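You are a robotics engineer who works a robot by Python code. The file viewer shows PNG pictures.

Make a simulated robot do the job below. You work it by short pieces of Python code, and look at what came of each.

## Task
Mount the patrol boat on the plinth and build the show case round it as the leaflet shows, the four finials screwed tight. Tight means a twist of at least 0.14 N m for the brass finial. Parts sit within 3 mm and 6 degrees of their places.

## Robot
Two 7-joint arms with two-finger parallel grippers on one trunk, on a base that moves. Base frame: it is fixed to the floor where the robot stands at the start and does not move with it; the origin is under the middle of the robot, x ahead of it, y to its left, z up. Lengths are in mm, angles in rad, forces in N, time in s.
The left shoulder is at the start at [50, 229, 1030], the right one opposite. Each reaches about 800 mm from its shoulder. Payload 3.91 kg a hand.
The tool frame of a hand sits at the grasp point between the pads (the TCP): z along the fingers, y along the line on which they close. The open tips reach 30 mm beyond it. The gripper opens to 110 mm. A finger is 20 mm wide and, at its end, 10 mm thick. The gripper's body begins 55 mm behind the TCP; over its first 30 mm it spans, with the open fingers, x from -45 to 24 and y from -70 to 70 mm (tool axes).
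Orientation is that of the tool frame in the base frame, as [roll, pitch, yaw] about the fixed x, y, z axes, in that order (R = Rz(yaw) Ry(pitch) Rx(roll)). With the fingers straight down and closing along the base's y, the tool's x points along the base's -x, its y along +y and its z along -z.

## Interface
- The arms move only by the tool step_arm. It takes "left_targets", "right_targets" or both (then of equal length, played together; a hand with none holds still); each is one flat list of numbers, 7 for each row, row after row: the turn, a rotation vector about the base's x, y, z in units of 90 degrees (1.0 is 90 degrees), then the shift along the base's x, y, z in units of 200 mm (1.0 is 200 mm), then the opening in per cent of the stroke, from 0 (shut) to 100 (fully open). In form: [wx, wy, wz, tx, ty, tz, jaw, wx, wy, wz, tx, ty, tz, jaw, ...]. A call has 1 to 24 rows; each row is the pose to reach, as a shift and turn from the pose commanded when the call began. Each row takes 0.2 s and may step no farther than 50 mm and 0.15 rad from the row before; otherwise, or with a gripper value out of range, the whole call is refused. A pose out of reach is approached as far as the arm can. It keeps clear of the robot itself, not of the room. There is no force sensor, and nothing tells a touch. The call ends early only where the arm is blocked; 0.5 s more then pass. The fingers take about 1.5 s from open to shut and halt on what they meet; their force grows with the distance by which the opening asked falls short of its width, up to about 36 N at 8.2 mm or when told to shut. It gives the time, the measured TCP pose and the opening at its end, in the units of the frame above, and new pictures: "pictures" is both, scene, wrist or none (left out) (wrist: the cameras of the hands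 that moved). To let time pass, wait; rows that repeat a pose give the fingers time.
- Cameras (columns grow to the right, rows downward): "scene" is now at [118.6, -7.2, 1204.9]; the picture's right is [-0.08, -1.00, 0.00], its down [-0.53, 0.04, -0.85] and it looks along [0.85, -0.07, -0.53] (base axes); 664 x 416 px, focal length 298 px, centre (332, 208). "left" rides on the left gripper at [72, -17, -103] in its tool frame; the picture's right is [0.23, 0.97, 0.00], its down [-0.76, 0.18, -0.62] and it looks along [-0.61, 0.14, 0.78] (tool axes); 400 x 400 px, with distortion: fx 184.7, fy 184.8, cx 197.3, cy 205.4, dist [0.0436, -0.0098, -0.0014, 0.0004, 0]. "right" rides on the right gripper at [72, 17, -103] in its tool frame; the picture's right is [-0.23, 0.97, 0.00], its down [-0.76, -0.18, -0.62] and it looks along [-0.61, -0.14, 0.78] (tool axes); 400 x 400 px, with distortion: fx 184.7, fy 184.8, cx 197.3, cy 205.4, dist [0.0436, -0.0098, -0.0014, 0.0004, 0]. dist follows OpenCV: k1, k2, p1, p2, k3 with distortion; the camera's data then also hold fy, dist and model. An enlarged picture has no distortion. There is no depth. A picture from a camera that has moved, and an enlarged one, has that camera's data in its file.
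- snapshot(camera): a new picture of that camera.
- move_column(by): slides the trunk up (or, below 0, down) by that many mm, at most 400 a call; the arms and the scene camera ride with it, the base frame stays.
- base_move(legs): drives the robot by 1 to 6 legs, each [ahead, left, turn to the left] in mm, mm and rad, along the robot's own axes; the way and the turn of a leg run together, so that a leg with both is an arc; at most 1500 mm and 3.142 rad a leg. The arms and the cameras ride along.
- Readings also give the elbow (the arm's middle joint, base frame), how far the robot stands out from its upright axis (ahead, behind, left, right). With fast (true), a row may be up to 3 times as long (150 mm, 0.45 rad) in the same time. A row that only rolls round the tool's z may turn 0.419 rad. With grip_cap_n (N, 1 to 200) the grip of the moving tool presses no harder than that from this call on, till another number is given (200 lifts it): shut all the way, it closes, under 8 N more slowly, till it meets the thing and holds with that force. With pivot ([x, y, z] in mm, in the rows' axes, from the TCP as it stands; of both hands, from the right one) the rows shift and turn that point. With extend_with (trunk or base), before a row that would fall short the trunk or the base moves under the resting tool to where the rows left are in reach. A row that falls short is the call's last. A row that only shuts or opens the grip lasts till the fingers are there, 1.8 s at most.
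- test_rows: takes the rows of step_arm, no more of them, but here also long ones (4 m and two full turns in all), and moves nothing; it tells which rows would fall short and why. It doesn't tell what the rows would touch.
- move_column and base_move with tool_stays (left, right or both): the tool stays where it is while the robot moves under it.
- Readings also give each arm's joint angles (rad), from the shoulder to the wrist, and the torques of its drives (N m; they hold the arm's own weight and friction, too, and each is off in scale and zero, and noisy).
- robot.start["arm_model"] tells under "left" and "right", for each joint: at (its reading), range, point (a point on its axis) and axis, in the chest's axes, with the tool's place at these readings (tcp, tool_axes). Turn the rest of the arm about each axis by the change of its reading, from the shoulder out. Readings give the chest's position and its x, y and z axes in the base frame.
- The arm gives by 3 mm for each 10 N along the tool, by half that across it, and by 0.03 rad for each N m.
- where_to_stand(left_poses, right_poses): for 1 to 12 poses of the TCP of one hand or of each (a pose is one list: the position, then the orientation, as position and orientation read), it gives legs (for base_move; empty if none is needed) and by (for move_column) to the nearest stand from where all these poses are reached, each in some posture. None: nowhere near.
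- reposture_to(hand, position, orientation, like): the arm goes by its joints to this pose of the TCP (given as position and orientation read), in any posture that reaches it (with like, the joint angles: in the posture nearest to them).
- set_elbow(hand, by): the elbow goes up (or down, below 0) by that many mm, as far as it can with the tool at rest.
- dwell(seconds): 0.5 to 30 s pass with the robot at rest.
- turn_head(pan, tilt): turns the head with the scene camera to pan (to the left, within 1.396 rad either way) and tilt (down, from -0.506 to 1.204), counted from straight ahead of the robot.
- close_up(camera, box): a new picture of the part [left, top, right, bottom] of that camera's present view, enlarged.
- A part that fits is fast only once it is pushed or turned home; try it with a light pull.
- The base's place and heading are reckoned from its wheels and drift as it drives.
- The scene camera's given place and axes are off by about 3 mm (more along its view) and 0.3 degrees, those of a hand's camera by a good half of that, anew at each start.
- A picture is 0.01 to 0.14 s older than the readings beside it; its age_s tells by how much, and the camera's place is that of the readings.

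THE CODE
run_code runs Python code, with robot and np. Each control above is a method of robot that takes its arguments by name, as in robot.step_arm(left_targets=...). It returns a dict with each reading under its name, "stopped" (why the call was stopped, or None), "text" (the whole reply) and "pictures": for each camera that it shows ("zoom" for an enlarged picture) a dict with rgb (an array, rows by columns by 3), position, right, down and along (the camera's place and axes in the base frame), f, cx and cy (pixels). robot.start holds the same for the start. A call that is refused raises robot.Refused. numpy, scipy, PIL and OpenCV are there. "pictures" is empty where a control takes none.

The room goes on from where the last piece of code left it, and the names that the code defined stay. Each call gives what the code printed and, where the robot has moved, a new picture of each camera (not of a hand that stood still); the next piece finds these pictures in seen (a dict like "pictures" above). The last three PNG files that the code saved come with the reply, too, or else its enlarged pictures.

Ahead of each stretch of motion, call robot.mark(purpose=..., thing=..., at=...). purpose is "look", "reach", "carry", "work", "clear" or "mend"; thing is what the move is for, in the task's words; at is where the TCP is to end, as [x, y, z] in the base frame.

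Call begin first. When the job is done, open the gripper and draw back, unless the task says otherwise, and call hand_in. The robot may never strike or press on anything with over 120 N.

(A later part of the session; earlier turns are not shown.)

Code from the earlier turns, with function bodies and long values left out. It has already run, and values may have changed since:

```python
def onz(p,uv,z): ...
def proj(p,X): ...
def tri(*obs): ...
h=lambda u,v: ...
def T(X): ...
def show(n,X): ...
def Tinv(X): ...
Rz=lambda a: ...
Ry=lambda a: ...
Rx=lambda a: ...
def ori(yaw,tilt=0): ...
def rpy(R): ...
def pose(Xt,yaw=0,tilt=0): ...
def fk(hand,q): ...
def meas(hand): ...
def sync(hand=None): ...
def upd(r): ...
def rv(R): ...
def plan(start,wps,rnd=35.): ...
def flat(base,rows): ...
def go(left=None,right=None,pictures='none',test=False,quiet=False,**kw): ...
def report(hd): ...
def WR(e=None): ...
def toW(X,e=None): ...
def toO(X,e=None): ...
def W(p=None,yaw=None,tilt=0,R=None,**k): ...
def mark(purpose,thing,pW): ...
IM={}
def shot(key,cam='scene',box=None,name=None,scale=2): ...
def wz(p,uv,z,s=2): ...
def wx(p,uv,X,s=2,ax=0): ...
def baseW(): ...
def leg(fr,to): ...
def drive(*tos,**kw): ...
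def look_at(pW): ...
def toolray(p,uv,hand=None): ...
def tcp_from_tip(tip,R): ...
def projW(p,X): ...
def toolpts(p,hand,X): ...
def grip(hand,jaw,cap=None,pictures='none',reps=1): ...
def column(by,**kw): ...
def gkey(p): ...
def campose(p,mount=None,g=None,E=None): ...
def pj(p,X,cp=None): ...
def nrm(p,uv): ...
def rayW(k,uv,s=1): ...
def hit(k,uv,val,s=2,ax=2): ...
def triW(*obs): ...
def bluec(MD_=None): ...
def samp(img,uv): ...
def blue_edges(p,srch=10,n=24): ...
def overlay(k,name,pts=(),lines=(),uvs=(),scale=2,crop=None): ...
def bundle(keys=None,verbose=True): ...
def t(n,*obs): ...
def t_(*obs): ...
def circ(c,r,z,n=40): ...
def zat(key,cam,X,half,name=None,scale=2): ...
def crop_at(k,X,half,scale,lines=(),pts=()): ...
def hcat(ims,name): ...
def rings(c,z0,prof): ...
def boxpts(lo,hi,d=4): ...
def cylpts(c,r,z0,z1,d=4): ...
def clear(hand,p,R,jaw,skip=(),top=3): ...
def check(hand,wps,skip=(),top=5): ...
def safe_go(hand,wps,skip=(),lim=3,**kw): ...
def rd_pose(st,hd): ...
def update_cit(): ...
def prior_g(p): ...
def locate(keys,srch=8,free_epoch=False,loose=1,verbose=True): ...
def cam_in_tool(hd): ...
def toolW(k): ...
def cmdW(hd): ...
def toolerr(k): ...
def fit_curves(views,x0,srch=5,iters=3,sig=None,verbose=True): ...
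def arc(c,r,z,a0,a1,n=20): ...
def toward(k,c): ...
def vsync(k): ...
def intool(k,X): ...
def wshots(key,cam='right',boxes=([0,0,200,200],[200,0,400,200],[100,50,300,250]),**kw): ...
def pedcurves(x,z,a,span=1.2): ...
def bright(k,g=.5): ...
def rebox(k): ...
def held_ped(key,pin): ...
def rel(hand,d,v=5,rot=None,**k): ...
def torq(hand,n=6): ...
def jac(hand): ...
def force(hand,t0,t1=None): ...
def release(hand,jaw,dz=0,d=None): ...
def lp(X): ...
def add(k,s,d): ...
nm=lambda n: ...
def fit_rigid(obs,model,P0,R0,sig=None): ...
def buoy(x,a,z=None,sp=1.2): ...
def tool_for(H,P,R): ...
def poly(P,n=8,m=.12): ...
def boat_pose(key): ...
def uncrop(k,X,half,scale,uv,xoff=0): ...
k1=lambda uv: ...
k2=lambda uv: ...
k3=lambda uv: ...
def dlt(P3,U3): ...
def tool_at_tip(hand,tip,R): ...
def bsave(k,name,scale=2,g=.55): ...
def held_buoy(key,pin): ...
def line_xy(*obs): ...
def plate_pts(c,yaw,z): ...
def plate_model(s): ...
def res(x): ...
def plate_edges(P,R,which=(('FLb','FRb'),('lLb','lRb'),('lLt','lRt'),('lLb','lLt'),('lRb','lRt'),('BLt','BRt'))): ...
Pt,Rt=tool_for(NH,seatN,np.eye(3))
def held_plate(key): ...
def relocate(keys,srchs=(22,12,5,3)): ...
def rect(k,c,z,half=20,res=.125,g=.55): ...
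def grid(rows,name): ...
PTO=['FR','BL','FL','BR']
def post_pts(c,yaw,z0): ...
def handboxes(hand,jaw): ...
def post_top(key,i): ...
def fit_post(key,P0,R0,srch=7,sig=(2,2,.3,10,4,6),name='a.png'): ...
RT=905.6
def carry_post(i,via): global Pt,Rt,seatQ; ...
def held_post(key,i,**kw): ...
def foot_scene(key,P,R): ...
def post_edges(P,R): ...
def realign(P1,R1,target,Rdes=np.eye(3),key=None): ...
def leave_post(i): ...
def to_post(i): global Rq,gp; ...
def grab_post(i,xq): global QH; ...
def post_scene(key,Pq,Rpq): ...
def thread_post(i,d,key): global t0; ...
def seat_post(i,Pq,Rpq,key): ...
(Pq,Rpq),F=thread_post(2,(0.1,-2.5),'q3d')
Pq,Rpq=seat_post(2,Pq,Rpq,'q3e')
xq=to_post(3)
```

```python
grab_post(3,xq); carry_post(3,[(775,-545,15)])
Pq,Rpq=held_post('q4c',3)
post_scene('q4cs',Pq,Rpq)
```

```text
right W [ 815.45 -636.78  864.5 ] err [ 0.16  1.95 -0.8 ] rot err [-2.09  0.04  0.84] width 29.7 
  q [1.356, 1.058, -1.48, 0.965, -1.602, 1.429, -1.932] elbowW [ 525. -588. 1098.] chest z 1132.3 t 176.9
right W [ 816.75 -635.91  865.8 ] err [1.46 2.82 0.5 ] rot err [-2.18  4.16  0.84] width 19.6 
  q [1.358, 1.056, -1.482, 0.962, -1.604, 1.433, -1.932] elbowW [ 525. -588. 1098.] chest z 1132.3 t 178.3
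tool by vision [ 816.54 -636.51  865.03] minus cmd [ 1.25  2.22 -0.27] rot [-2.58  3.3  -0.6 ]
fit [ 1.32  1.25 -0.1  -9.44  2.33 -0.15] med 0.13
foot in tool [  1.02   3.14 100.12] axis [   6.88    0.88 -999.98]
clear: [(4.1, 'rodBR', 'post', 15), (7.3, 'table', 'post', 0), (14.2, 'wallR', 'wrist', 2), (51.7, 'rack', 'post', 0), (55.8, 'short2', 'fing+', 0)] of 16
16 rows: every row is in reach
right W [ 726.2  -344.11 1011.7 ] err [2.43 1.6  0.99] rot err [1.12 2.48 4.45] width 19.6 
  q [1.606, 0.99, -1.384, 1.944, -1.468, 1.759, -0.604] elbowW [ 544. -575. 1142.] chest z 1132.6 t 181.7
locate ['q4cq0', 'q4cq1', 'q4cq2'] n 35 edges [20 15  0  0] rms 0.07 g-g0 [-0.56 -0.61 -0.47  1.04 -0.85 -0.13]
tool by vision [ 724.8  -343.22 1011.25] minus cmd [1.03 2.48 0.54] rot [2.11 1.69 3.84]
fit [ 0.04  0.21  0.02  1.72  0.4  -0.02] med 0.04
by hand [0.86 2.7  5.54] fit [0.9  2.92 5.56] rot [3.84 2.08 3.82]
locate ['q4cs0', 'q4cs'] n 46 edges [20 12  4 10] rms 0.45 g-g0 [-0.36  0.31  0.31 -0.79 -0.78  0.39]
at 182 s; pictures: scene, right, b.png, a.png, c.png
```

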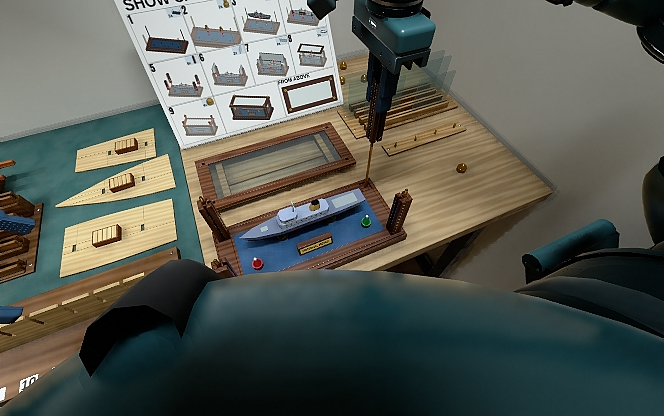

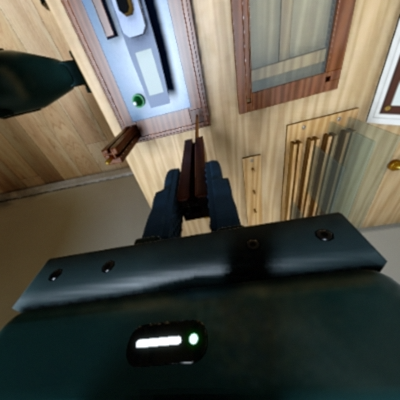

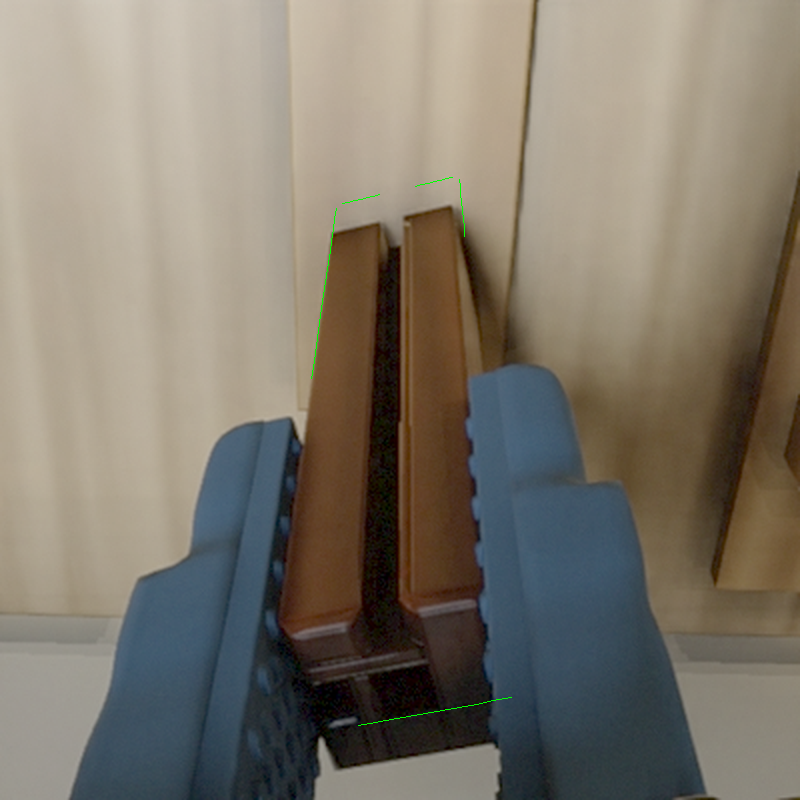

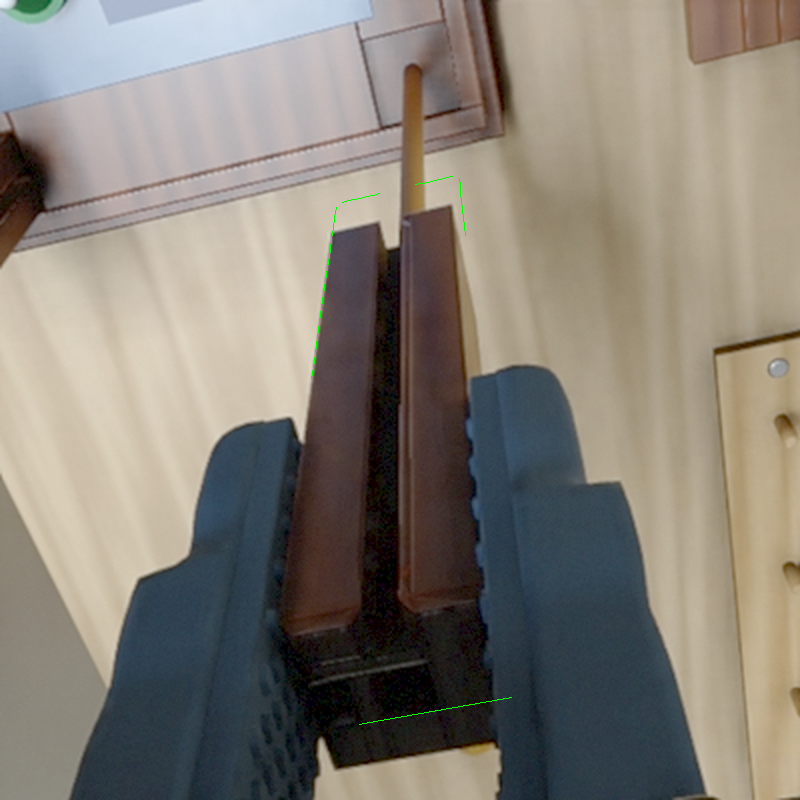

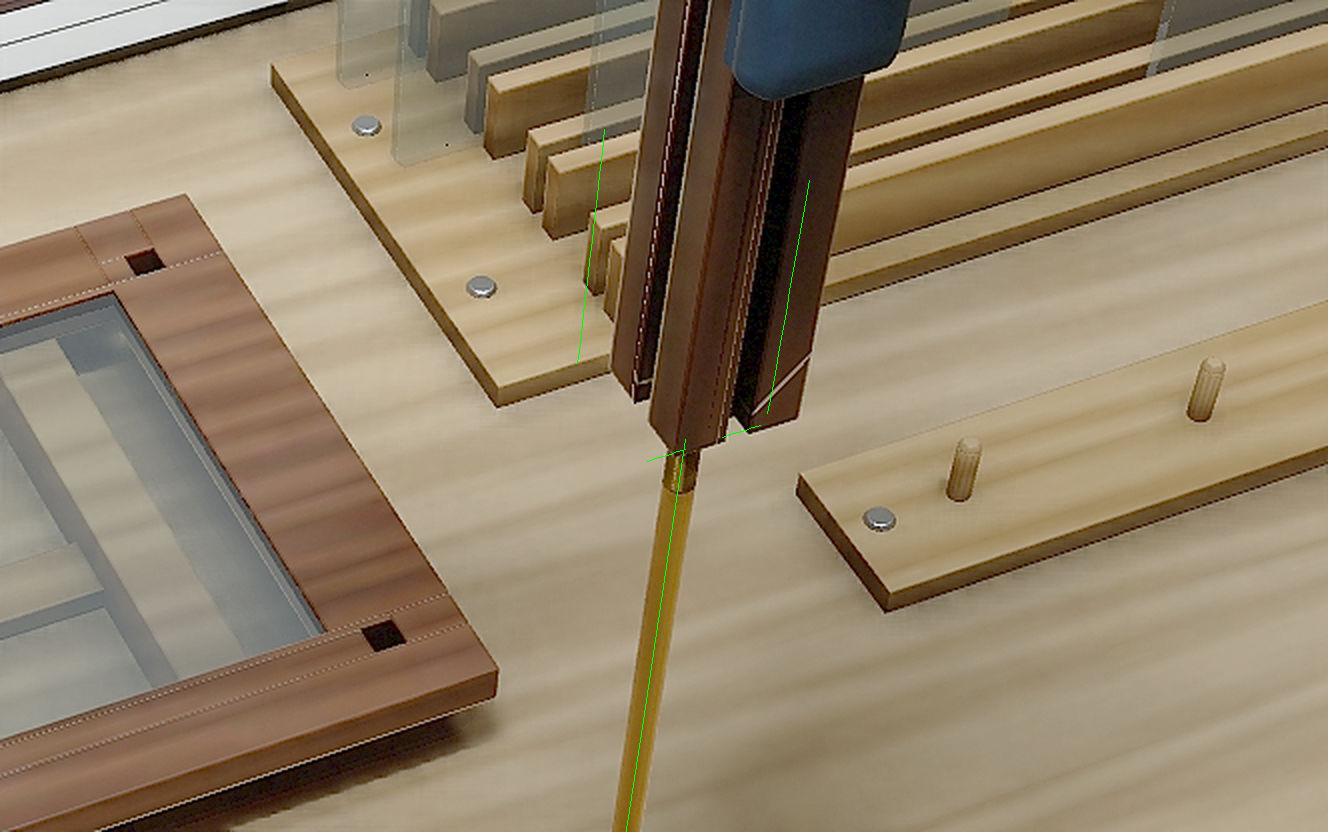

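```python
P_,R_=toolW('q4cfull')
P0=P_+R_@np.array([-3.5,1.15,100.1]);R0=R_@np.diag([1,1,1])@ori(-np.pi/2).T
Pq,Rpq=fit_post('q4c',P0,R0,srch=12,sig=(2,2,.3,10,4,5))
Pq,Rpq=fit_post('q4c',Pq,Rpq,srch=5,sig=(2,2,.3,10,4,5))
QH=(R_.T@(Pq-P_),R_.T@Rpq);print(QH[0],QH[1][:,2]*1000,'off',Pq-seatQ,rv(Rpq)*1000)
post_scene('q4cs',Pq,Rpq)
```

```text
fit [ 0.09  0.46  0.06  7.86 -0.86 -0.17] med 0.03
fit [ 0.02  0.02  0.01  0.28 -0.52 -0.09] med 0.01
[ -3.02   1.26 100.04] [  -8.13   -1.42 -999.97] off [-1.01 -1.34  5.59] [17.13 -0.58  3.15]
locate ['q4cs0', 'q4cs'] n 46 edges [20 12  4 10] rms 0.45 g-g0 [-0.36  0.31  0.31 -0.79 -0.78  0.38]
at 182 s; pictures: a.png, c.png
```

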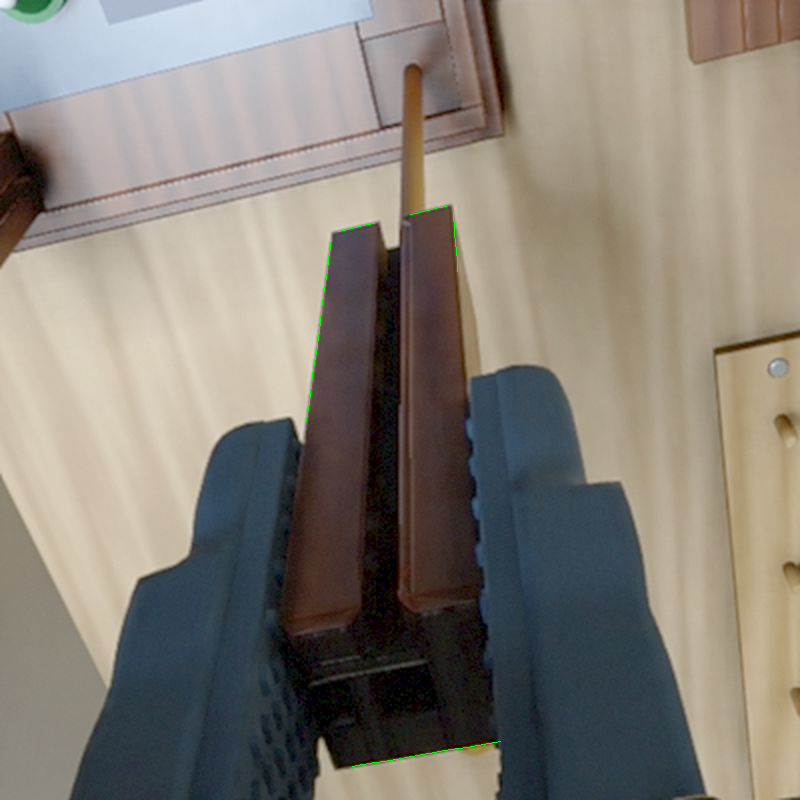

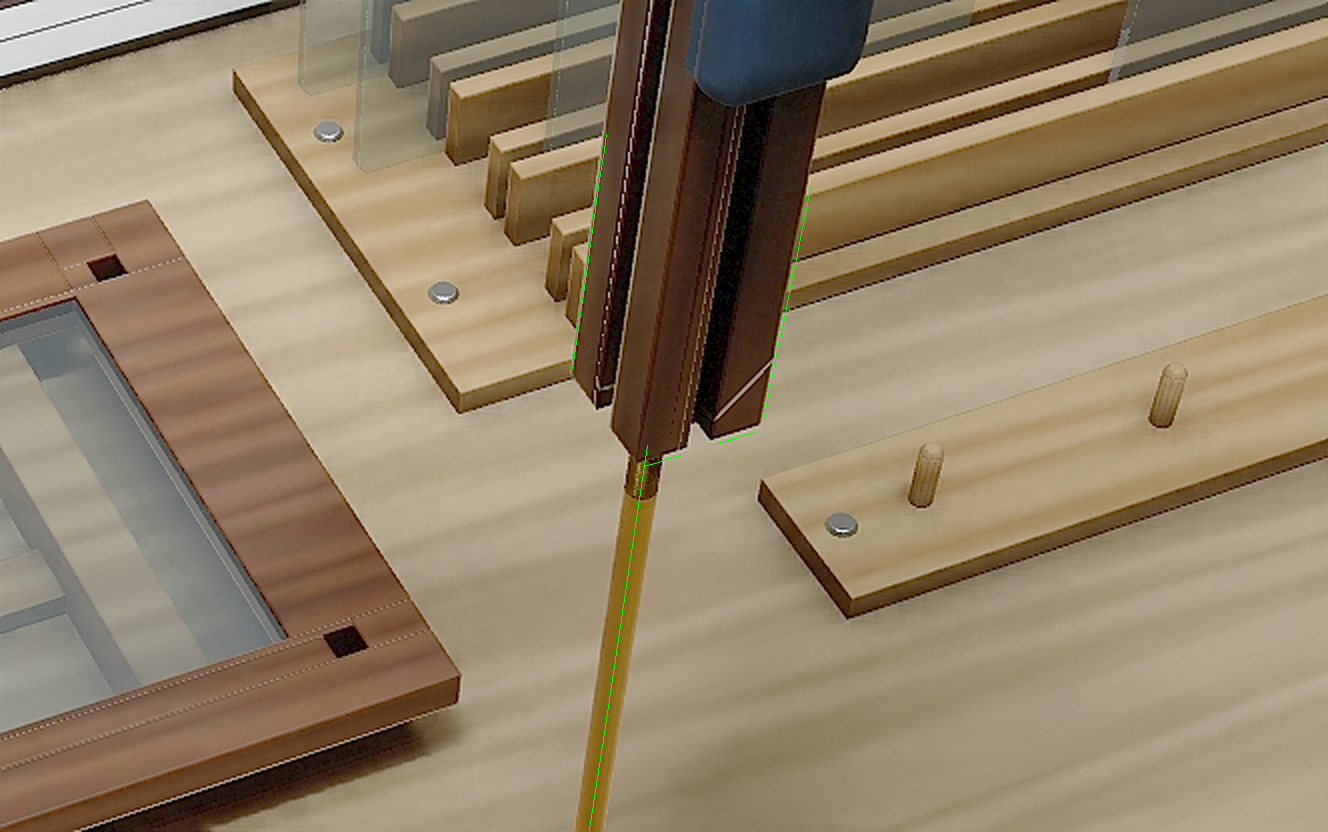

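```python
t0=torq('right');mark('work','corner post',Pt-[0,0,125])
tg=lambda dz:realign(Pq,Rpq,seatQ+[-0.2,-0.3,dz])
go(right=[W(tg(3)[0],R=tg(3)[1],v=2.2),W(tg(-6)[0],v=3),W(tg(-18)[0],v=6)])
F=force('right',t0);Pq,Rpq=held_post('q4d',3)
assert Pq[2]<RT-14 and abs(F[2])<4
Pq,Rpq=seat_post(3,Pq,Rpq,'q4e')
```

```text
right W [ 727.03 -340.6   994.5 ] err [2.39 2.35 7.39] rot err [-0.76 -3.25 -1.38] width 19.6 
  q [1.574, 0.979, -1.403, 1.955, -1.513, 1.733, -0.585] elbowW [ 549. -575. 1137.] chest z 1132.1 t 183.5
dtau [-4.75 -0.17 -4.77  0.14 -0.17 -0.2  -0.01] force by hand [  1.37   0.25 -15.  ]
locate ['q4dq0', 'q4dq1', 'q4dq2'] n 43 edges [19 22  2  0] rms 0.11 g-g0 [-0.53 -0.57 -0.2   0.84 -0.6  -0.15]
tool by vision [ 725.21 -339.7   994.72] minus cmd [0.57 3.25 7.61] rot [ 0.75 -3.03 -1.98]
fit [-0.   -0.1  -0.01 -0.53  0.1  -0.11] med 0.02
by hand [ -0.22   0.32 -10.88] fit [ -0.22   0.22 -10.89] rot [-1.89 -4.67 -5.9 ]
Traceback (most recent call last):
  File "code105", line 6, in <module>
    assert Pq[2]<RT-14 and abs(F[2])<4
           ^^^^^^^^^^^^^^^^^^^^^^^^^^^
AssertionError
at 184 s; pictures: scene, right, a.png
```

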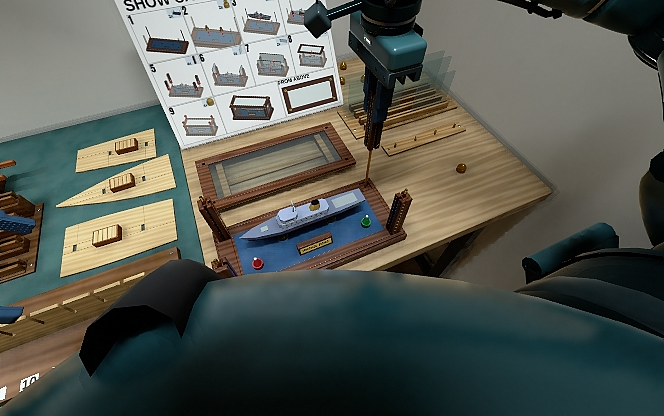

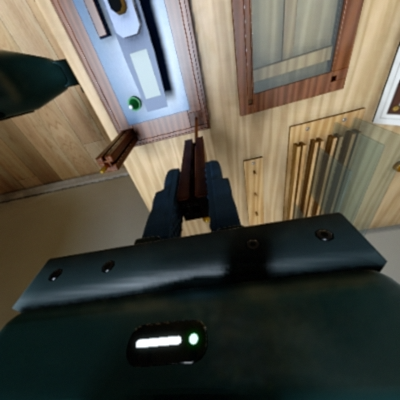

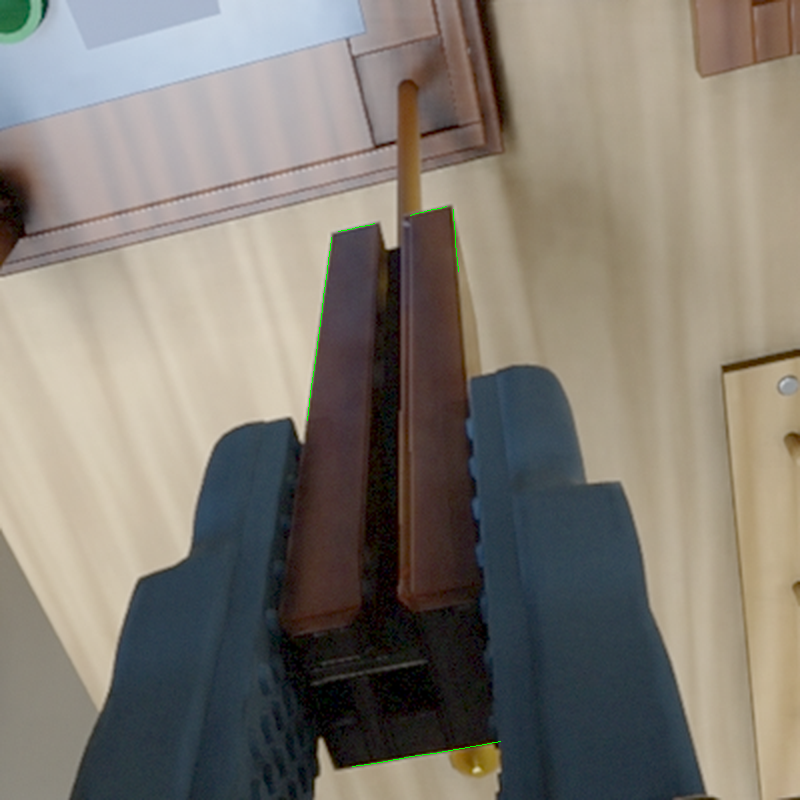

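```python
post_scene('q4ds',Pq,Rpq)
zat('q4dl','left',Pq,25);bsave('q4dl','b.png')
```

```text
locate ['q4ds0', 'q4ds'] n 46 edges [20 12  4 10] rms 0.41 g-g0 [-0.35  0.3   0.27 -0.78 -0.74  0.34]
at 184 s; pictures: c.png, b.png
```

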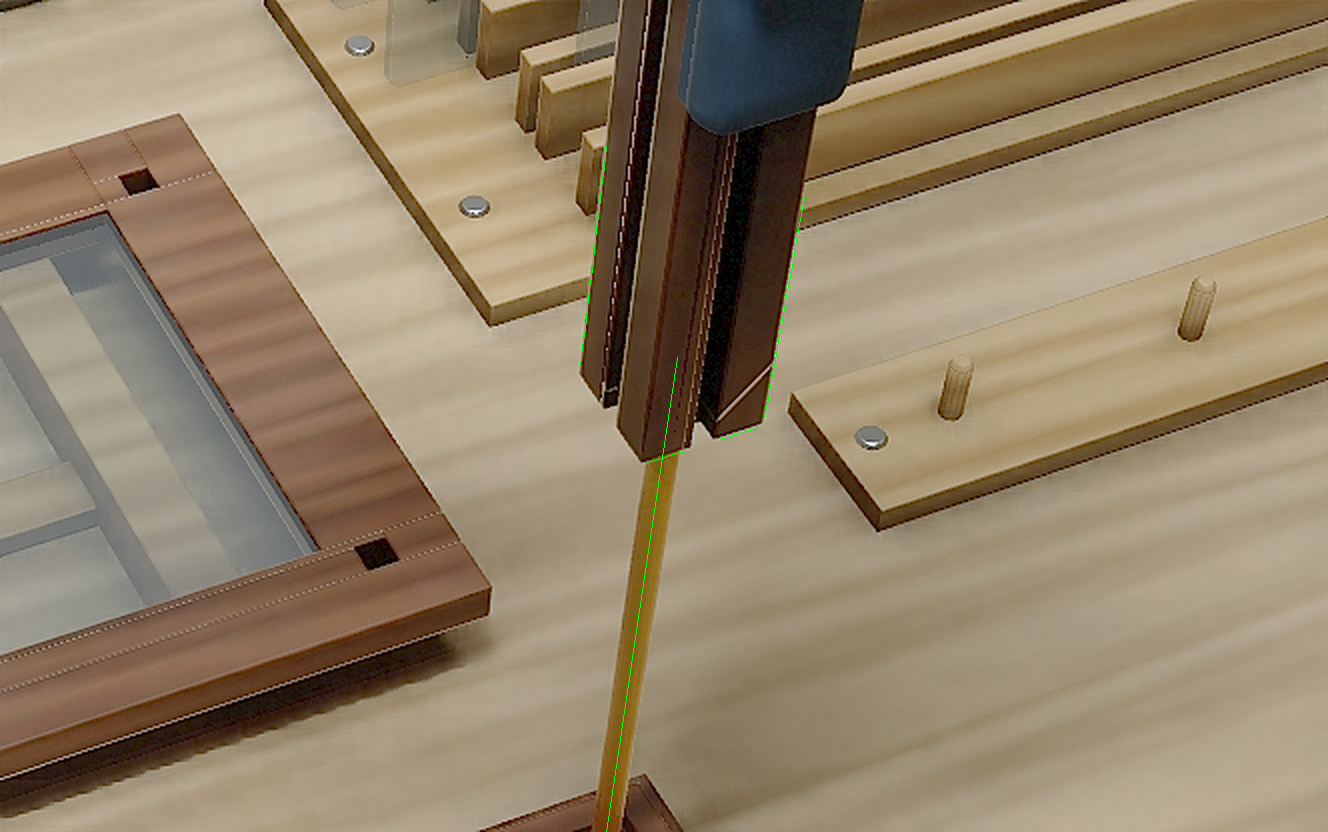

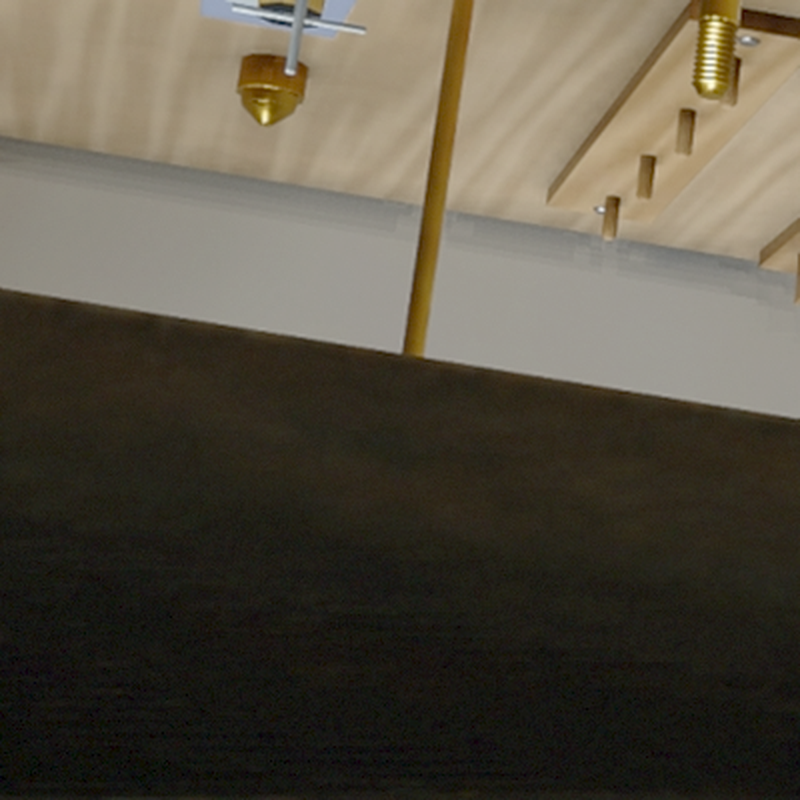

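```python
p_,R_=cmdW('right');mark('mend','corner post',p_+[0,0,3])
go(right=[W(p_+[0.0,-0.7,8.3],v=4),W(p_+[0.1,-0.8,3.0],v=2)])
F=force('right',t0);Pq,Rpq=held_post('q4d2',3)
```

```text
right W [ 726.56 -340.77  994.4 ] err [1.82 2.98 4.29] rot err [-0.78 -8.25 -0.33] width 19.6 
  q [1.573, 0.984, -1.401, 1.962, -1.513, 1.733, -0.585] elbowW [ 544. -571. 1137.] chest z 1132.0 t 184.8
dtau [-3.27 -0.33 -2.67 -0.11 -0.07  0.47 -0.07] force by hand [-0.96 -2.11 -8.18]
locate ['q4d2q0', 'q4d2q1', 'q4d2q2'] n 43 edges [19 22  2  0] rms 0.12 g-g0 [-0.9  -0.42 -0.22  0.71 -0.95 -0.58]
tool by vision [ 724.98 -340.    994.79] minus cmd [0.24 3.75 4.68] rot [ 2.03 -5.45 -1.06]
fit [ 0.06 -0.19 -0.   -1.38 -0.77 -0.16] med 0.06
by hand [ -0.2    0.15 -10.81] fit [ -0.13  -0.04 -10.81] rot [-1.46 -7.97 -5.02]
at 185 s; pictures: scene, a.png
```

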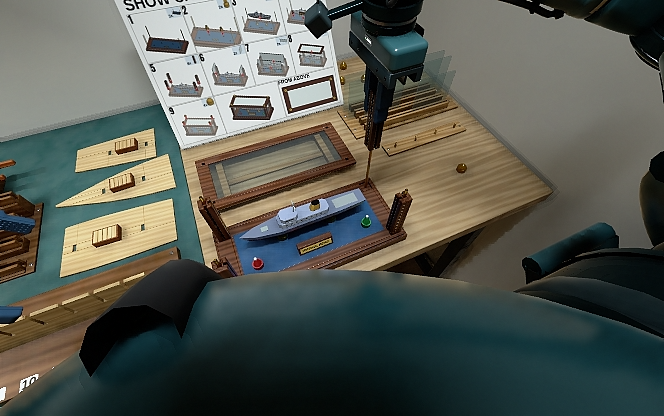

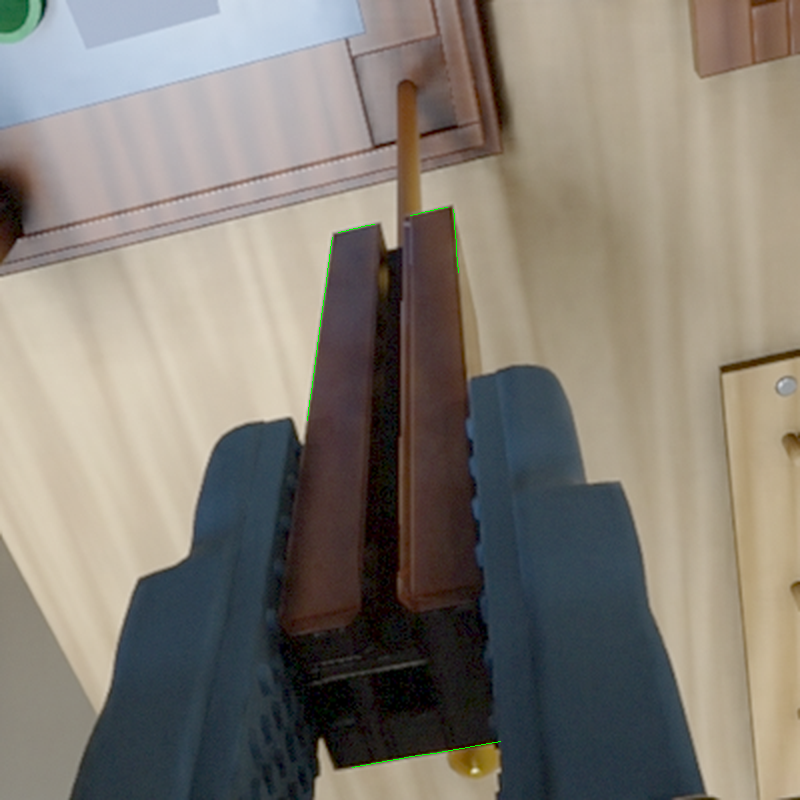

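```python
shot('q4d3s0',box=[190,150,420,294]);zat('q4d3s','scene',Pq+[0,0,-5],22);locate(['q4d3s0','q4d3s'])
zat('q4d3w','right',Pq+[0,4,-6],16)
def rod_sil(k,c,r,z0,z1,n=12):
    o=campose(IM[k])[0];d=np.r_[c[:2]-o[:2],0];d/=np.linalg.norm(d);nn=np.array([-d[1],d[0],0])
    return [np.linspace(np.r_[c[:2],z0]+s*r*nn,np.r_[c[:2],z1]+s*r*nn,n) for s in(-1,1)]
fr=lambda k,z0,z1:(lambda x:rod_sil(k,x[:2],x[2],z0,z1))
xr=fit_curves([('q4d3s',fr('q4d3s',862,884)),('q4d3w',fr('q4d3w',830,868))],[727,-344,2.4],srch=6)
def fsc(P,R): return [P+np.linspace(a,b,n)@R.T for a,b,n in [([-10,-9,2.2],[-10,-3,2.2],6),([-10,3,2.2],[-10,9,2.2],6),([-10,-10,4],[-10,-10,25],12),([10,10,4],[10,10,25],12),([-9,10,2.2],[-3,10,2.2],6)]]
def fwr(P,R): return [P+np.linspace(a,b,n)@R.T for a,b,n in [([-10,10,4],[-10,10,30],12),([10,10,4],[10,10,30],12),([-9,10,2.2],[-3,10,2.2],7),([3,10,2.2],[9,10,2.2],7)]]
xp=fit_curves([('q4d3s',lambda x:fsc(x,Rpq)),('q4d3w',lambda x:fwr(x,Rpq))],Pq,srch=6)
print('post-rod',xp[:2]-xr[:2],xp[2]-RT)
overlay(bright('q4d3s'),'a.png',lines=fsc(xp,Rpq)+fr('q4d3s',862,884)(xr));IM.pop('_b')
overlay(bright('q4d3w'),'b.png',lines=fwr(xp,Rpq)+fr('q4d3w',830,868)(xr));IM.pop('_b');
```

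```text
locate ['q4d3s0', 'q4d3s'] n 46 edges [20 12  4 10] rms 0.43 g-g0 [-0.4   0.28  0.32 -0.71 -0.88  0.31]
fit [ 727.41 -344.28    2.38] med 0.3
fit [ 726.85 -343.81  895.1 ] med 0.38
post-rod [-0.56  0.47] -10.496709274679802
at 185 s; pictures: a.png, b.png
```

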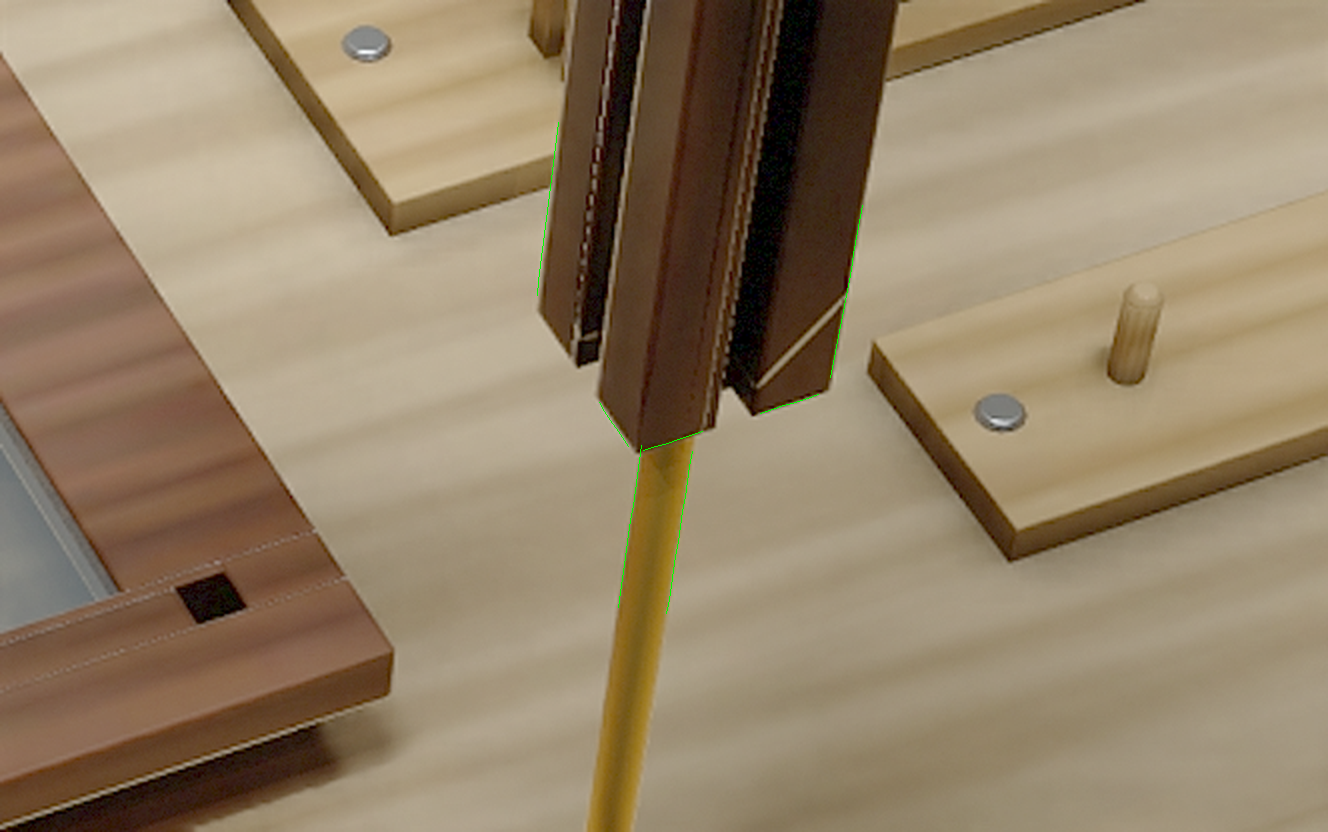

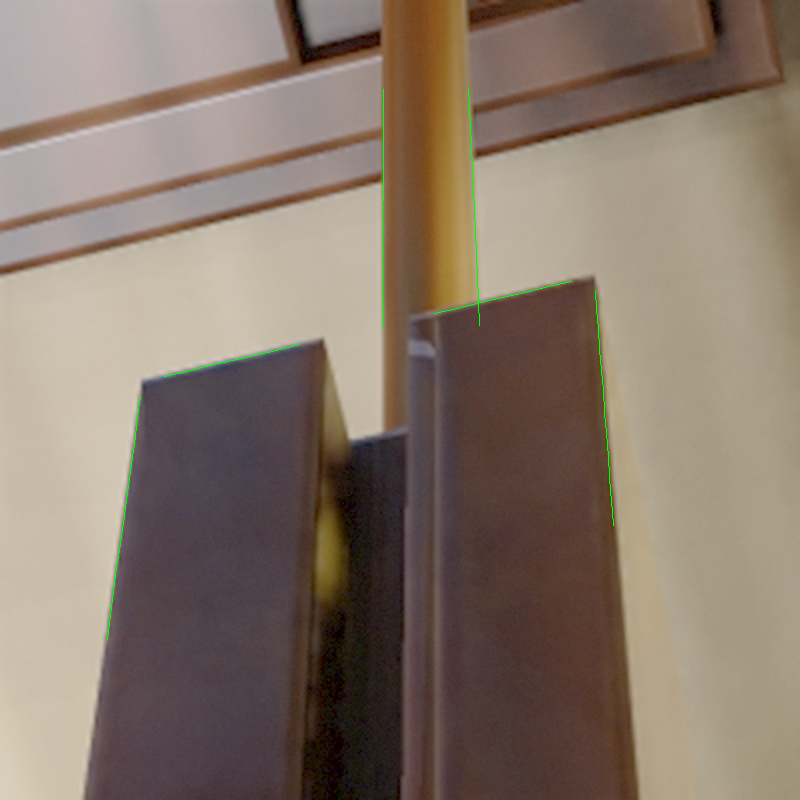

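```python
p_,R_=cmdW('right');mark('mend','corner post',p_+[0.8,-0.2,7])
go(right=[W(p_+[0.8,-0.2,7.0],v=4)])
def post_rel(key):
    global Pq,Rpq
    Pq,Rpq=held_post(key,3)
    shot(key+'s0',box=[190,150,420,294]);zat(key+'s','scene',Pq+[0,0,-5],22);locate([key+'s0',key+'s']);zat(key+'w','right',Pq+[0,4,-6],16)
    z=Pq[2];xr=fit_curves([(key+'s',fr(key+'s',z-33,z-12)),(key+'w',fr(key+'w',z-65,z-28))],[727.4,-344.3,2.4],srch=6)
    xp=fit_curves([(key+'s',lambda x:fsc(x,Rpq)),(key+'w',lambda x:fwr(x,Rpq))],Pq,srch=6);print('post-rod',xp[:2]-xr[:2],xp[2]-RT);return xp[:2]-xr[:2]
force('right',t0);post_rel('q4d4')
```

```text
right W [ 726.27 -342.46  996.4 ] err [ 0.73  1.49 -0.71] rot err [ 1.26  1.92 -1.44] width 19.6 
  q [1.578, 0.979, -1.4, 1.951, -1.506, 1.744, -0.586] elbowW [ 548. -576. 1138.] chest z 1131.9 t 185.8
dtau [ 0.77 -0.14  0.28  0.1  -0.05  0.38 -0.08] force by hand [-0.95 -1.58  2.02]
locate ['q4d4q0', 'q4d4q1', 'q4d4q2'] n 40 edges [19 20  1  0] rms 0.07 g-g0 [-0.61 -0.65 -0.41  1.01 -0.81 -0.18]
tool by vision [ 725.52 -341.34  996.29] minus cmd [-0.02  2.61 -0.82] rot [ 1.57  1.66 -1.22]
fit [ 0.07 -0.17 -0.   -1.24 -0.75 -0.04] med 0.07
by hand [-0.37 -1.24 -9.32] fit [-0.3  -1.41 -9.32] rot [-1.79 -0.83 -5.07]
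locate ['q4d4s0', 'q4d4s'] n 46 edges [20 12  4 10] rms 0.44 g-g0 [-0.38  0.29  0.28 -0.73 -0.83  0.31]
fit [ 727.3  -344.12    2.37] med 0.22
fit [ 726.78 -344.89  897.4 ] med 0.25
post-rod [-0.52 -0.77] -8.202428976804754
at 186 s; pictures: scene, a.png
```

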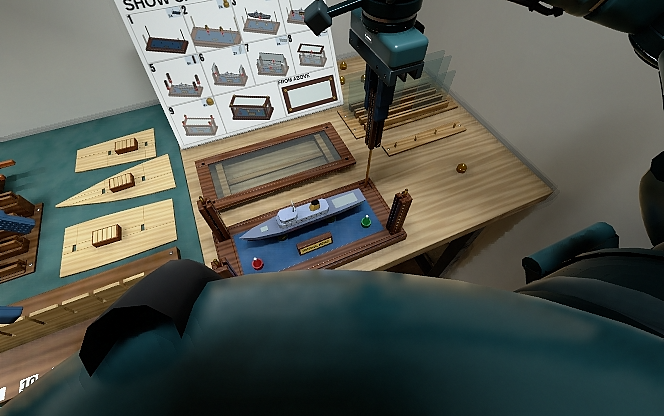

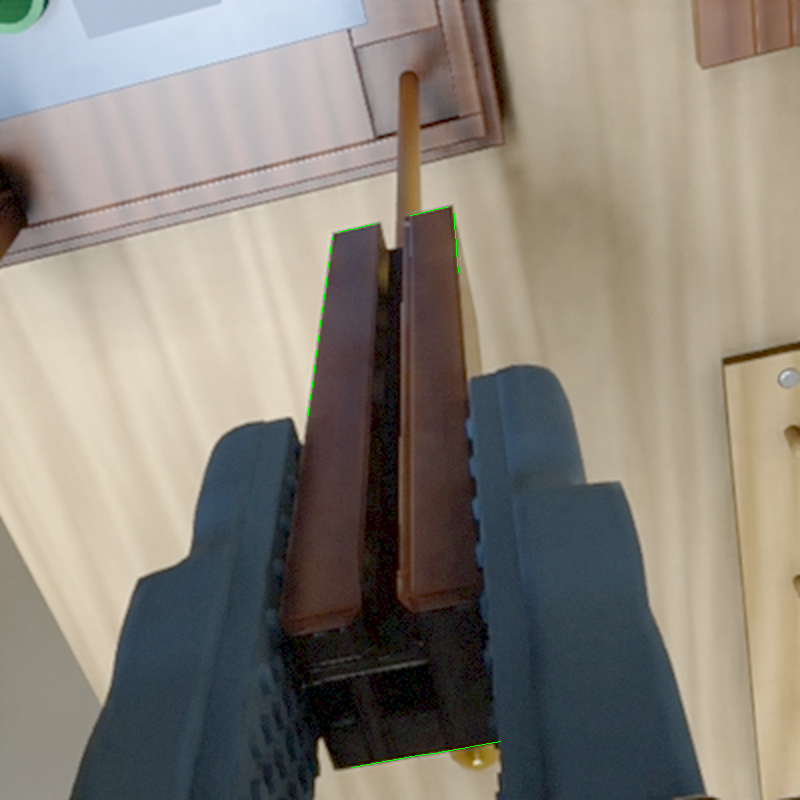

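```python
p_,R_=cmdW('right');mark('mend','corner post',p_+[1.0,0.9,-1])
go(right=[W(p_+[1.0,0.9,-0.5],v=2)])
force('right',t0);post_rel('q4d5')
```

```text
right W [ 728.11 -341.54  995.8 ] err [ 1.57  1.51 -0.81] rot err [-0.73  3.93 -1.46] width 19.6 
  q [1.576, 0.976, -1.4, 1.948, -1.51, 1.744, -0.586] elbowW [ 547. -573. 1136.] chest z 1131.9 t 186.5
dtau [ 0.72 -0.3   0.47  0.3  -0.03  0.12 -0.02] force by hand [-0.33 -0.4   1.88]
locate ['q4d5q0', 'q4d5q1', 'q4d5q2'] n 40 edges [19 21  0  0] rms 0.07 g-g0 [-0.67 -0.3  -0.38  0.67 -0.79 -0.49]
tool by vision [ 726.73 -340.8   995.75] minus cmd [ 0.19  2.25 -0.87] rot [-0.77  3.11 -1.72]
fit [ 0.07 -0.16  0.   -0.96 -0.75 -0.16] med 0.02
by hand [ 0.69 -0.94 -9.86] fit [ 0.77 -1.1  -9.86] rot [-3.86  0.61 -5.68]
locate ['q4d5s0', 'q4d5s'] n 46 edges [20 12  4 10] rms 0.44 g-g0 [-0.36  0.28  0.3  -0.71 -0.77  0.35]
fit [ 727.18 -344.04    2.38] med 0.27
fit [ 727.82 -344.49  897.03] med 0.23
post-rod [ 0.64 -0.45] -8.571345781867649
at 186 s; pictures: scene, a.png
```

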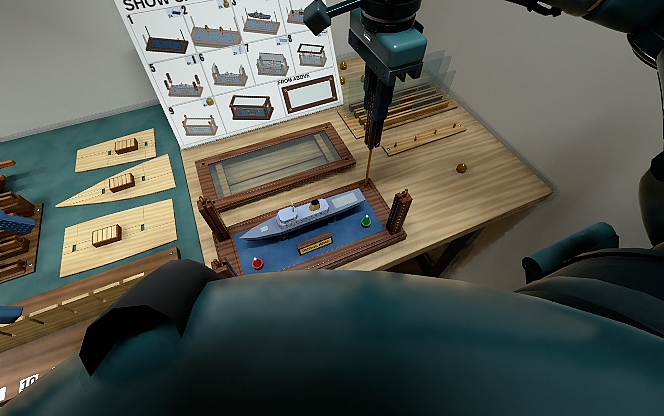

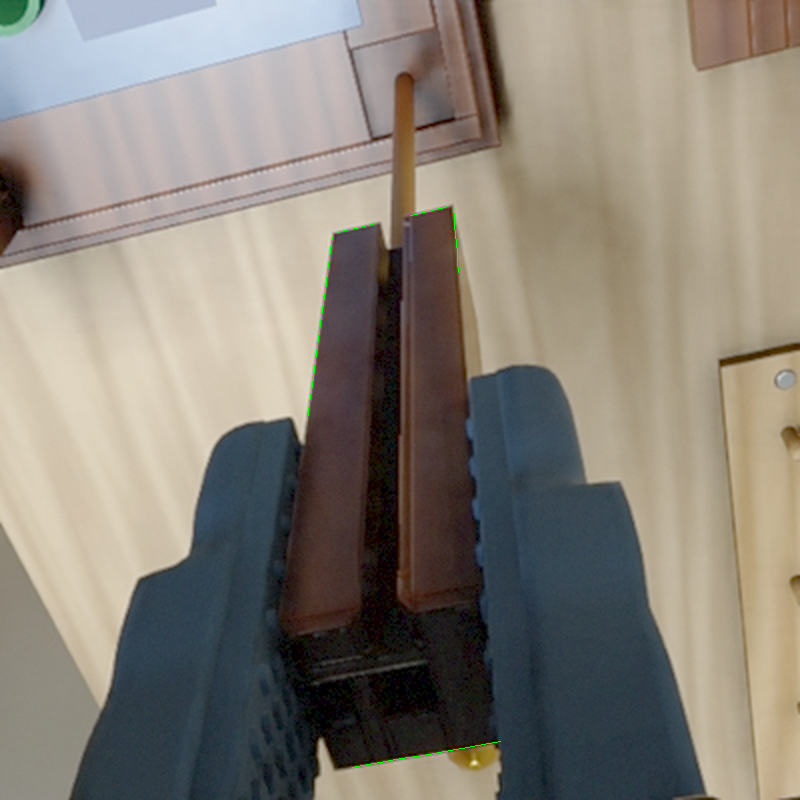

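```python
p_,R_=cmdW('right');mark('work','corner post',Pt-[0,0,125])
go(right=[W(p_+[-0.6,0.3,-0.3],v=1),W(p_+[-0.6,0.3,-6],v=2)])
F=force('right',t0);post_rel('q4d6')
```

```text
right W [ 727.03 -342.37  989.4 ] err [ 1.09  0.38 -1.21] rot err [-0.73  3.93 -1.46] width 19.6 
  q [1.564, 0.979, -1.405, 1.955, -1.52, 1.731, -0.586] elbowW [ 545. -576. 1134.] chest z 1131.9 t 187.8
dtau [ 0.6   0.06  0.2   0.27 -0.03  0.06 -0.04] force by hand [-0.14 -0.26  1.17]
locate ['q4d6q0', 'q4d6q1', 'q4d6q2'] n 42 edges [18 22  2  0] rms 0.09 g-g0 [-0.88 -0.84 -0.49  1.31 -1.02 -0.43]
tool by vision [ 726.1  -340.76  989.4 ] minus cmd [ 0.16  1.99 -1.21] rot [ 0.03  4.19 -1.74]
fit [ 0.05 -0.17 -0.   -1.15 -0.61 -0.06] med 0.07
by hand [ -0.04  -0.81 -16.2 ] fit [  0.01  -0.97 -16.2 ] rot [-3.26  1.83 -5.6 ]
locate ['q4d6s0', 'q4d6s'] n 46 edges [20 12  4 10] rms 0.45 g-g0 [-0.37  0.28  0.22 -0.73 -0.82  0.34]
fit [ 727.33 -344.25    2.36] med 0.24
fit [ 727.09 -344.48  890.46] med 0.25
post-rod [-0.24 -0.23] -15.14187993710948
at 188 s; pictures: scene, right, a.png
```

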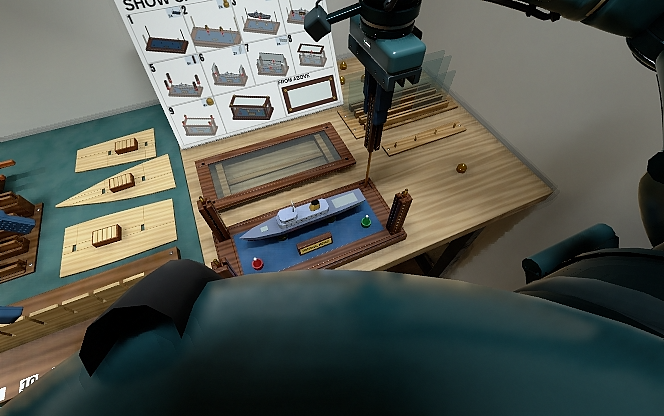

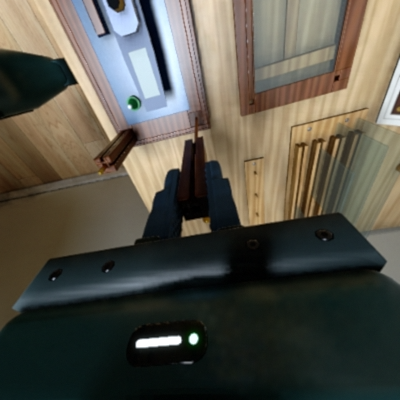

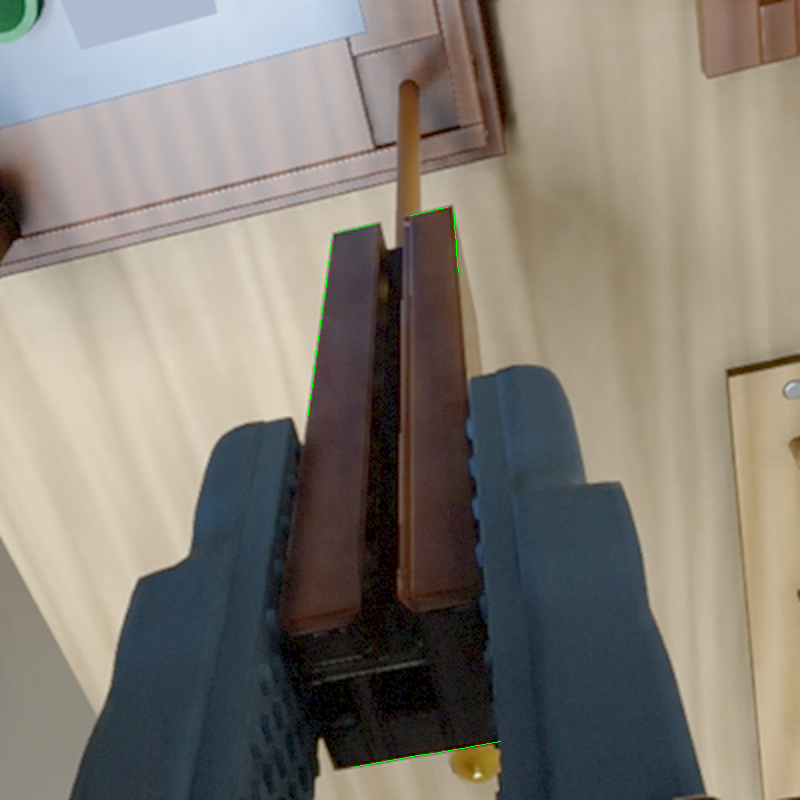

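```python
Pq,Rpq=seat_post(3,Pq+[-0.2,0.7,0],Rpq,'q4e')
```

```text
clear: [(17.0, 'table', 'post', 10), (28.5, 'boat', 'post', 10), (55.7, 'lid', 'post', 10), (59.5, 'rodFR', 'rail', 10), (64.6, 'PFR', 'rail', 10)] of 11
11 rows: every row is in reach
right W [ 727.1  -341.77  878.7 ] err [1.16 1.04 1.48] rot err [-2.01  1.56 -0.02] width 19.6 
  q [1.381, 0.984, -1.545, 1.948, -1.726, 1.492, -0.602] elbowW [ 541. -574. 1098.] chest z 1132.2 t 190.2
dtau [-1.3  -0.29 -0.65  1.51  0.14 -0.35 -0.15] force by hand [-0.04  2.16 -2.7 ]
locate ['q4eq0', 'q4eq1', 'q4eq2'] n 38 edges [11 23  4  0] rms 0.1 g-g0 [-0.67 -0.97 -0.1   0.7  -0.68  0.55]
tool by vision [ 725.72 -340.89  878.3 ] minus cmd [-0.21  1.92  1.08] rot [-0.78  0.7  -0.74]
fit [ 0.24  0.33  0.08  2.75 -0.74 -0.34] med 0.14
by hand [   0.14   -0.69 -127.31] fit [   0.38   -0.36 -127.23] rot [ 3.11 -3.62  0.7 ]
foot z 778.3748330774122
at 190 s; pictures: scene, right, a.png
```

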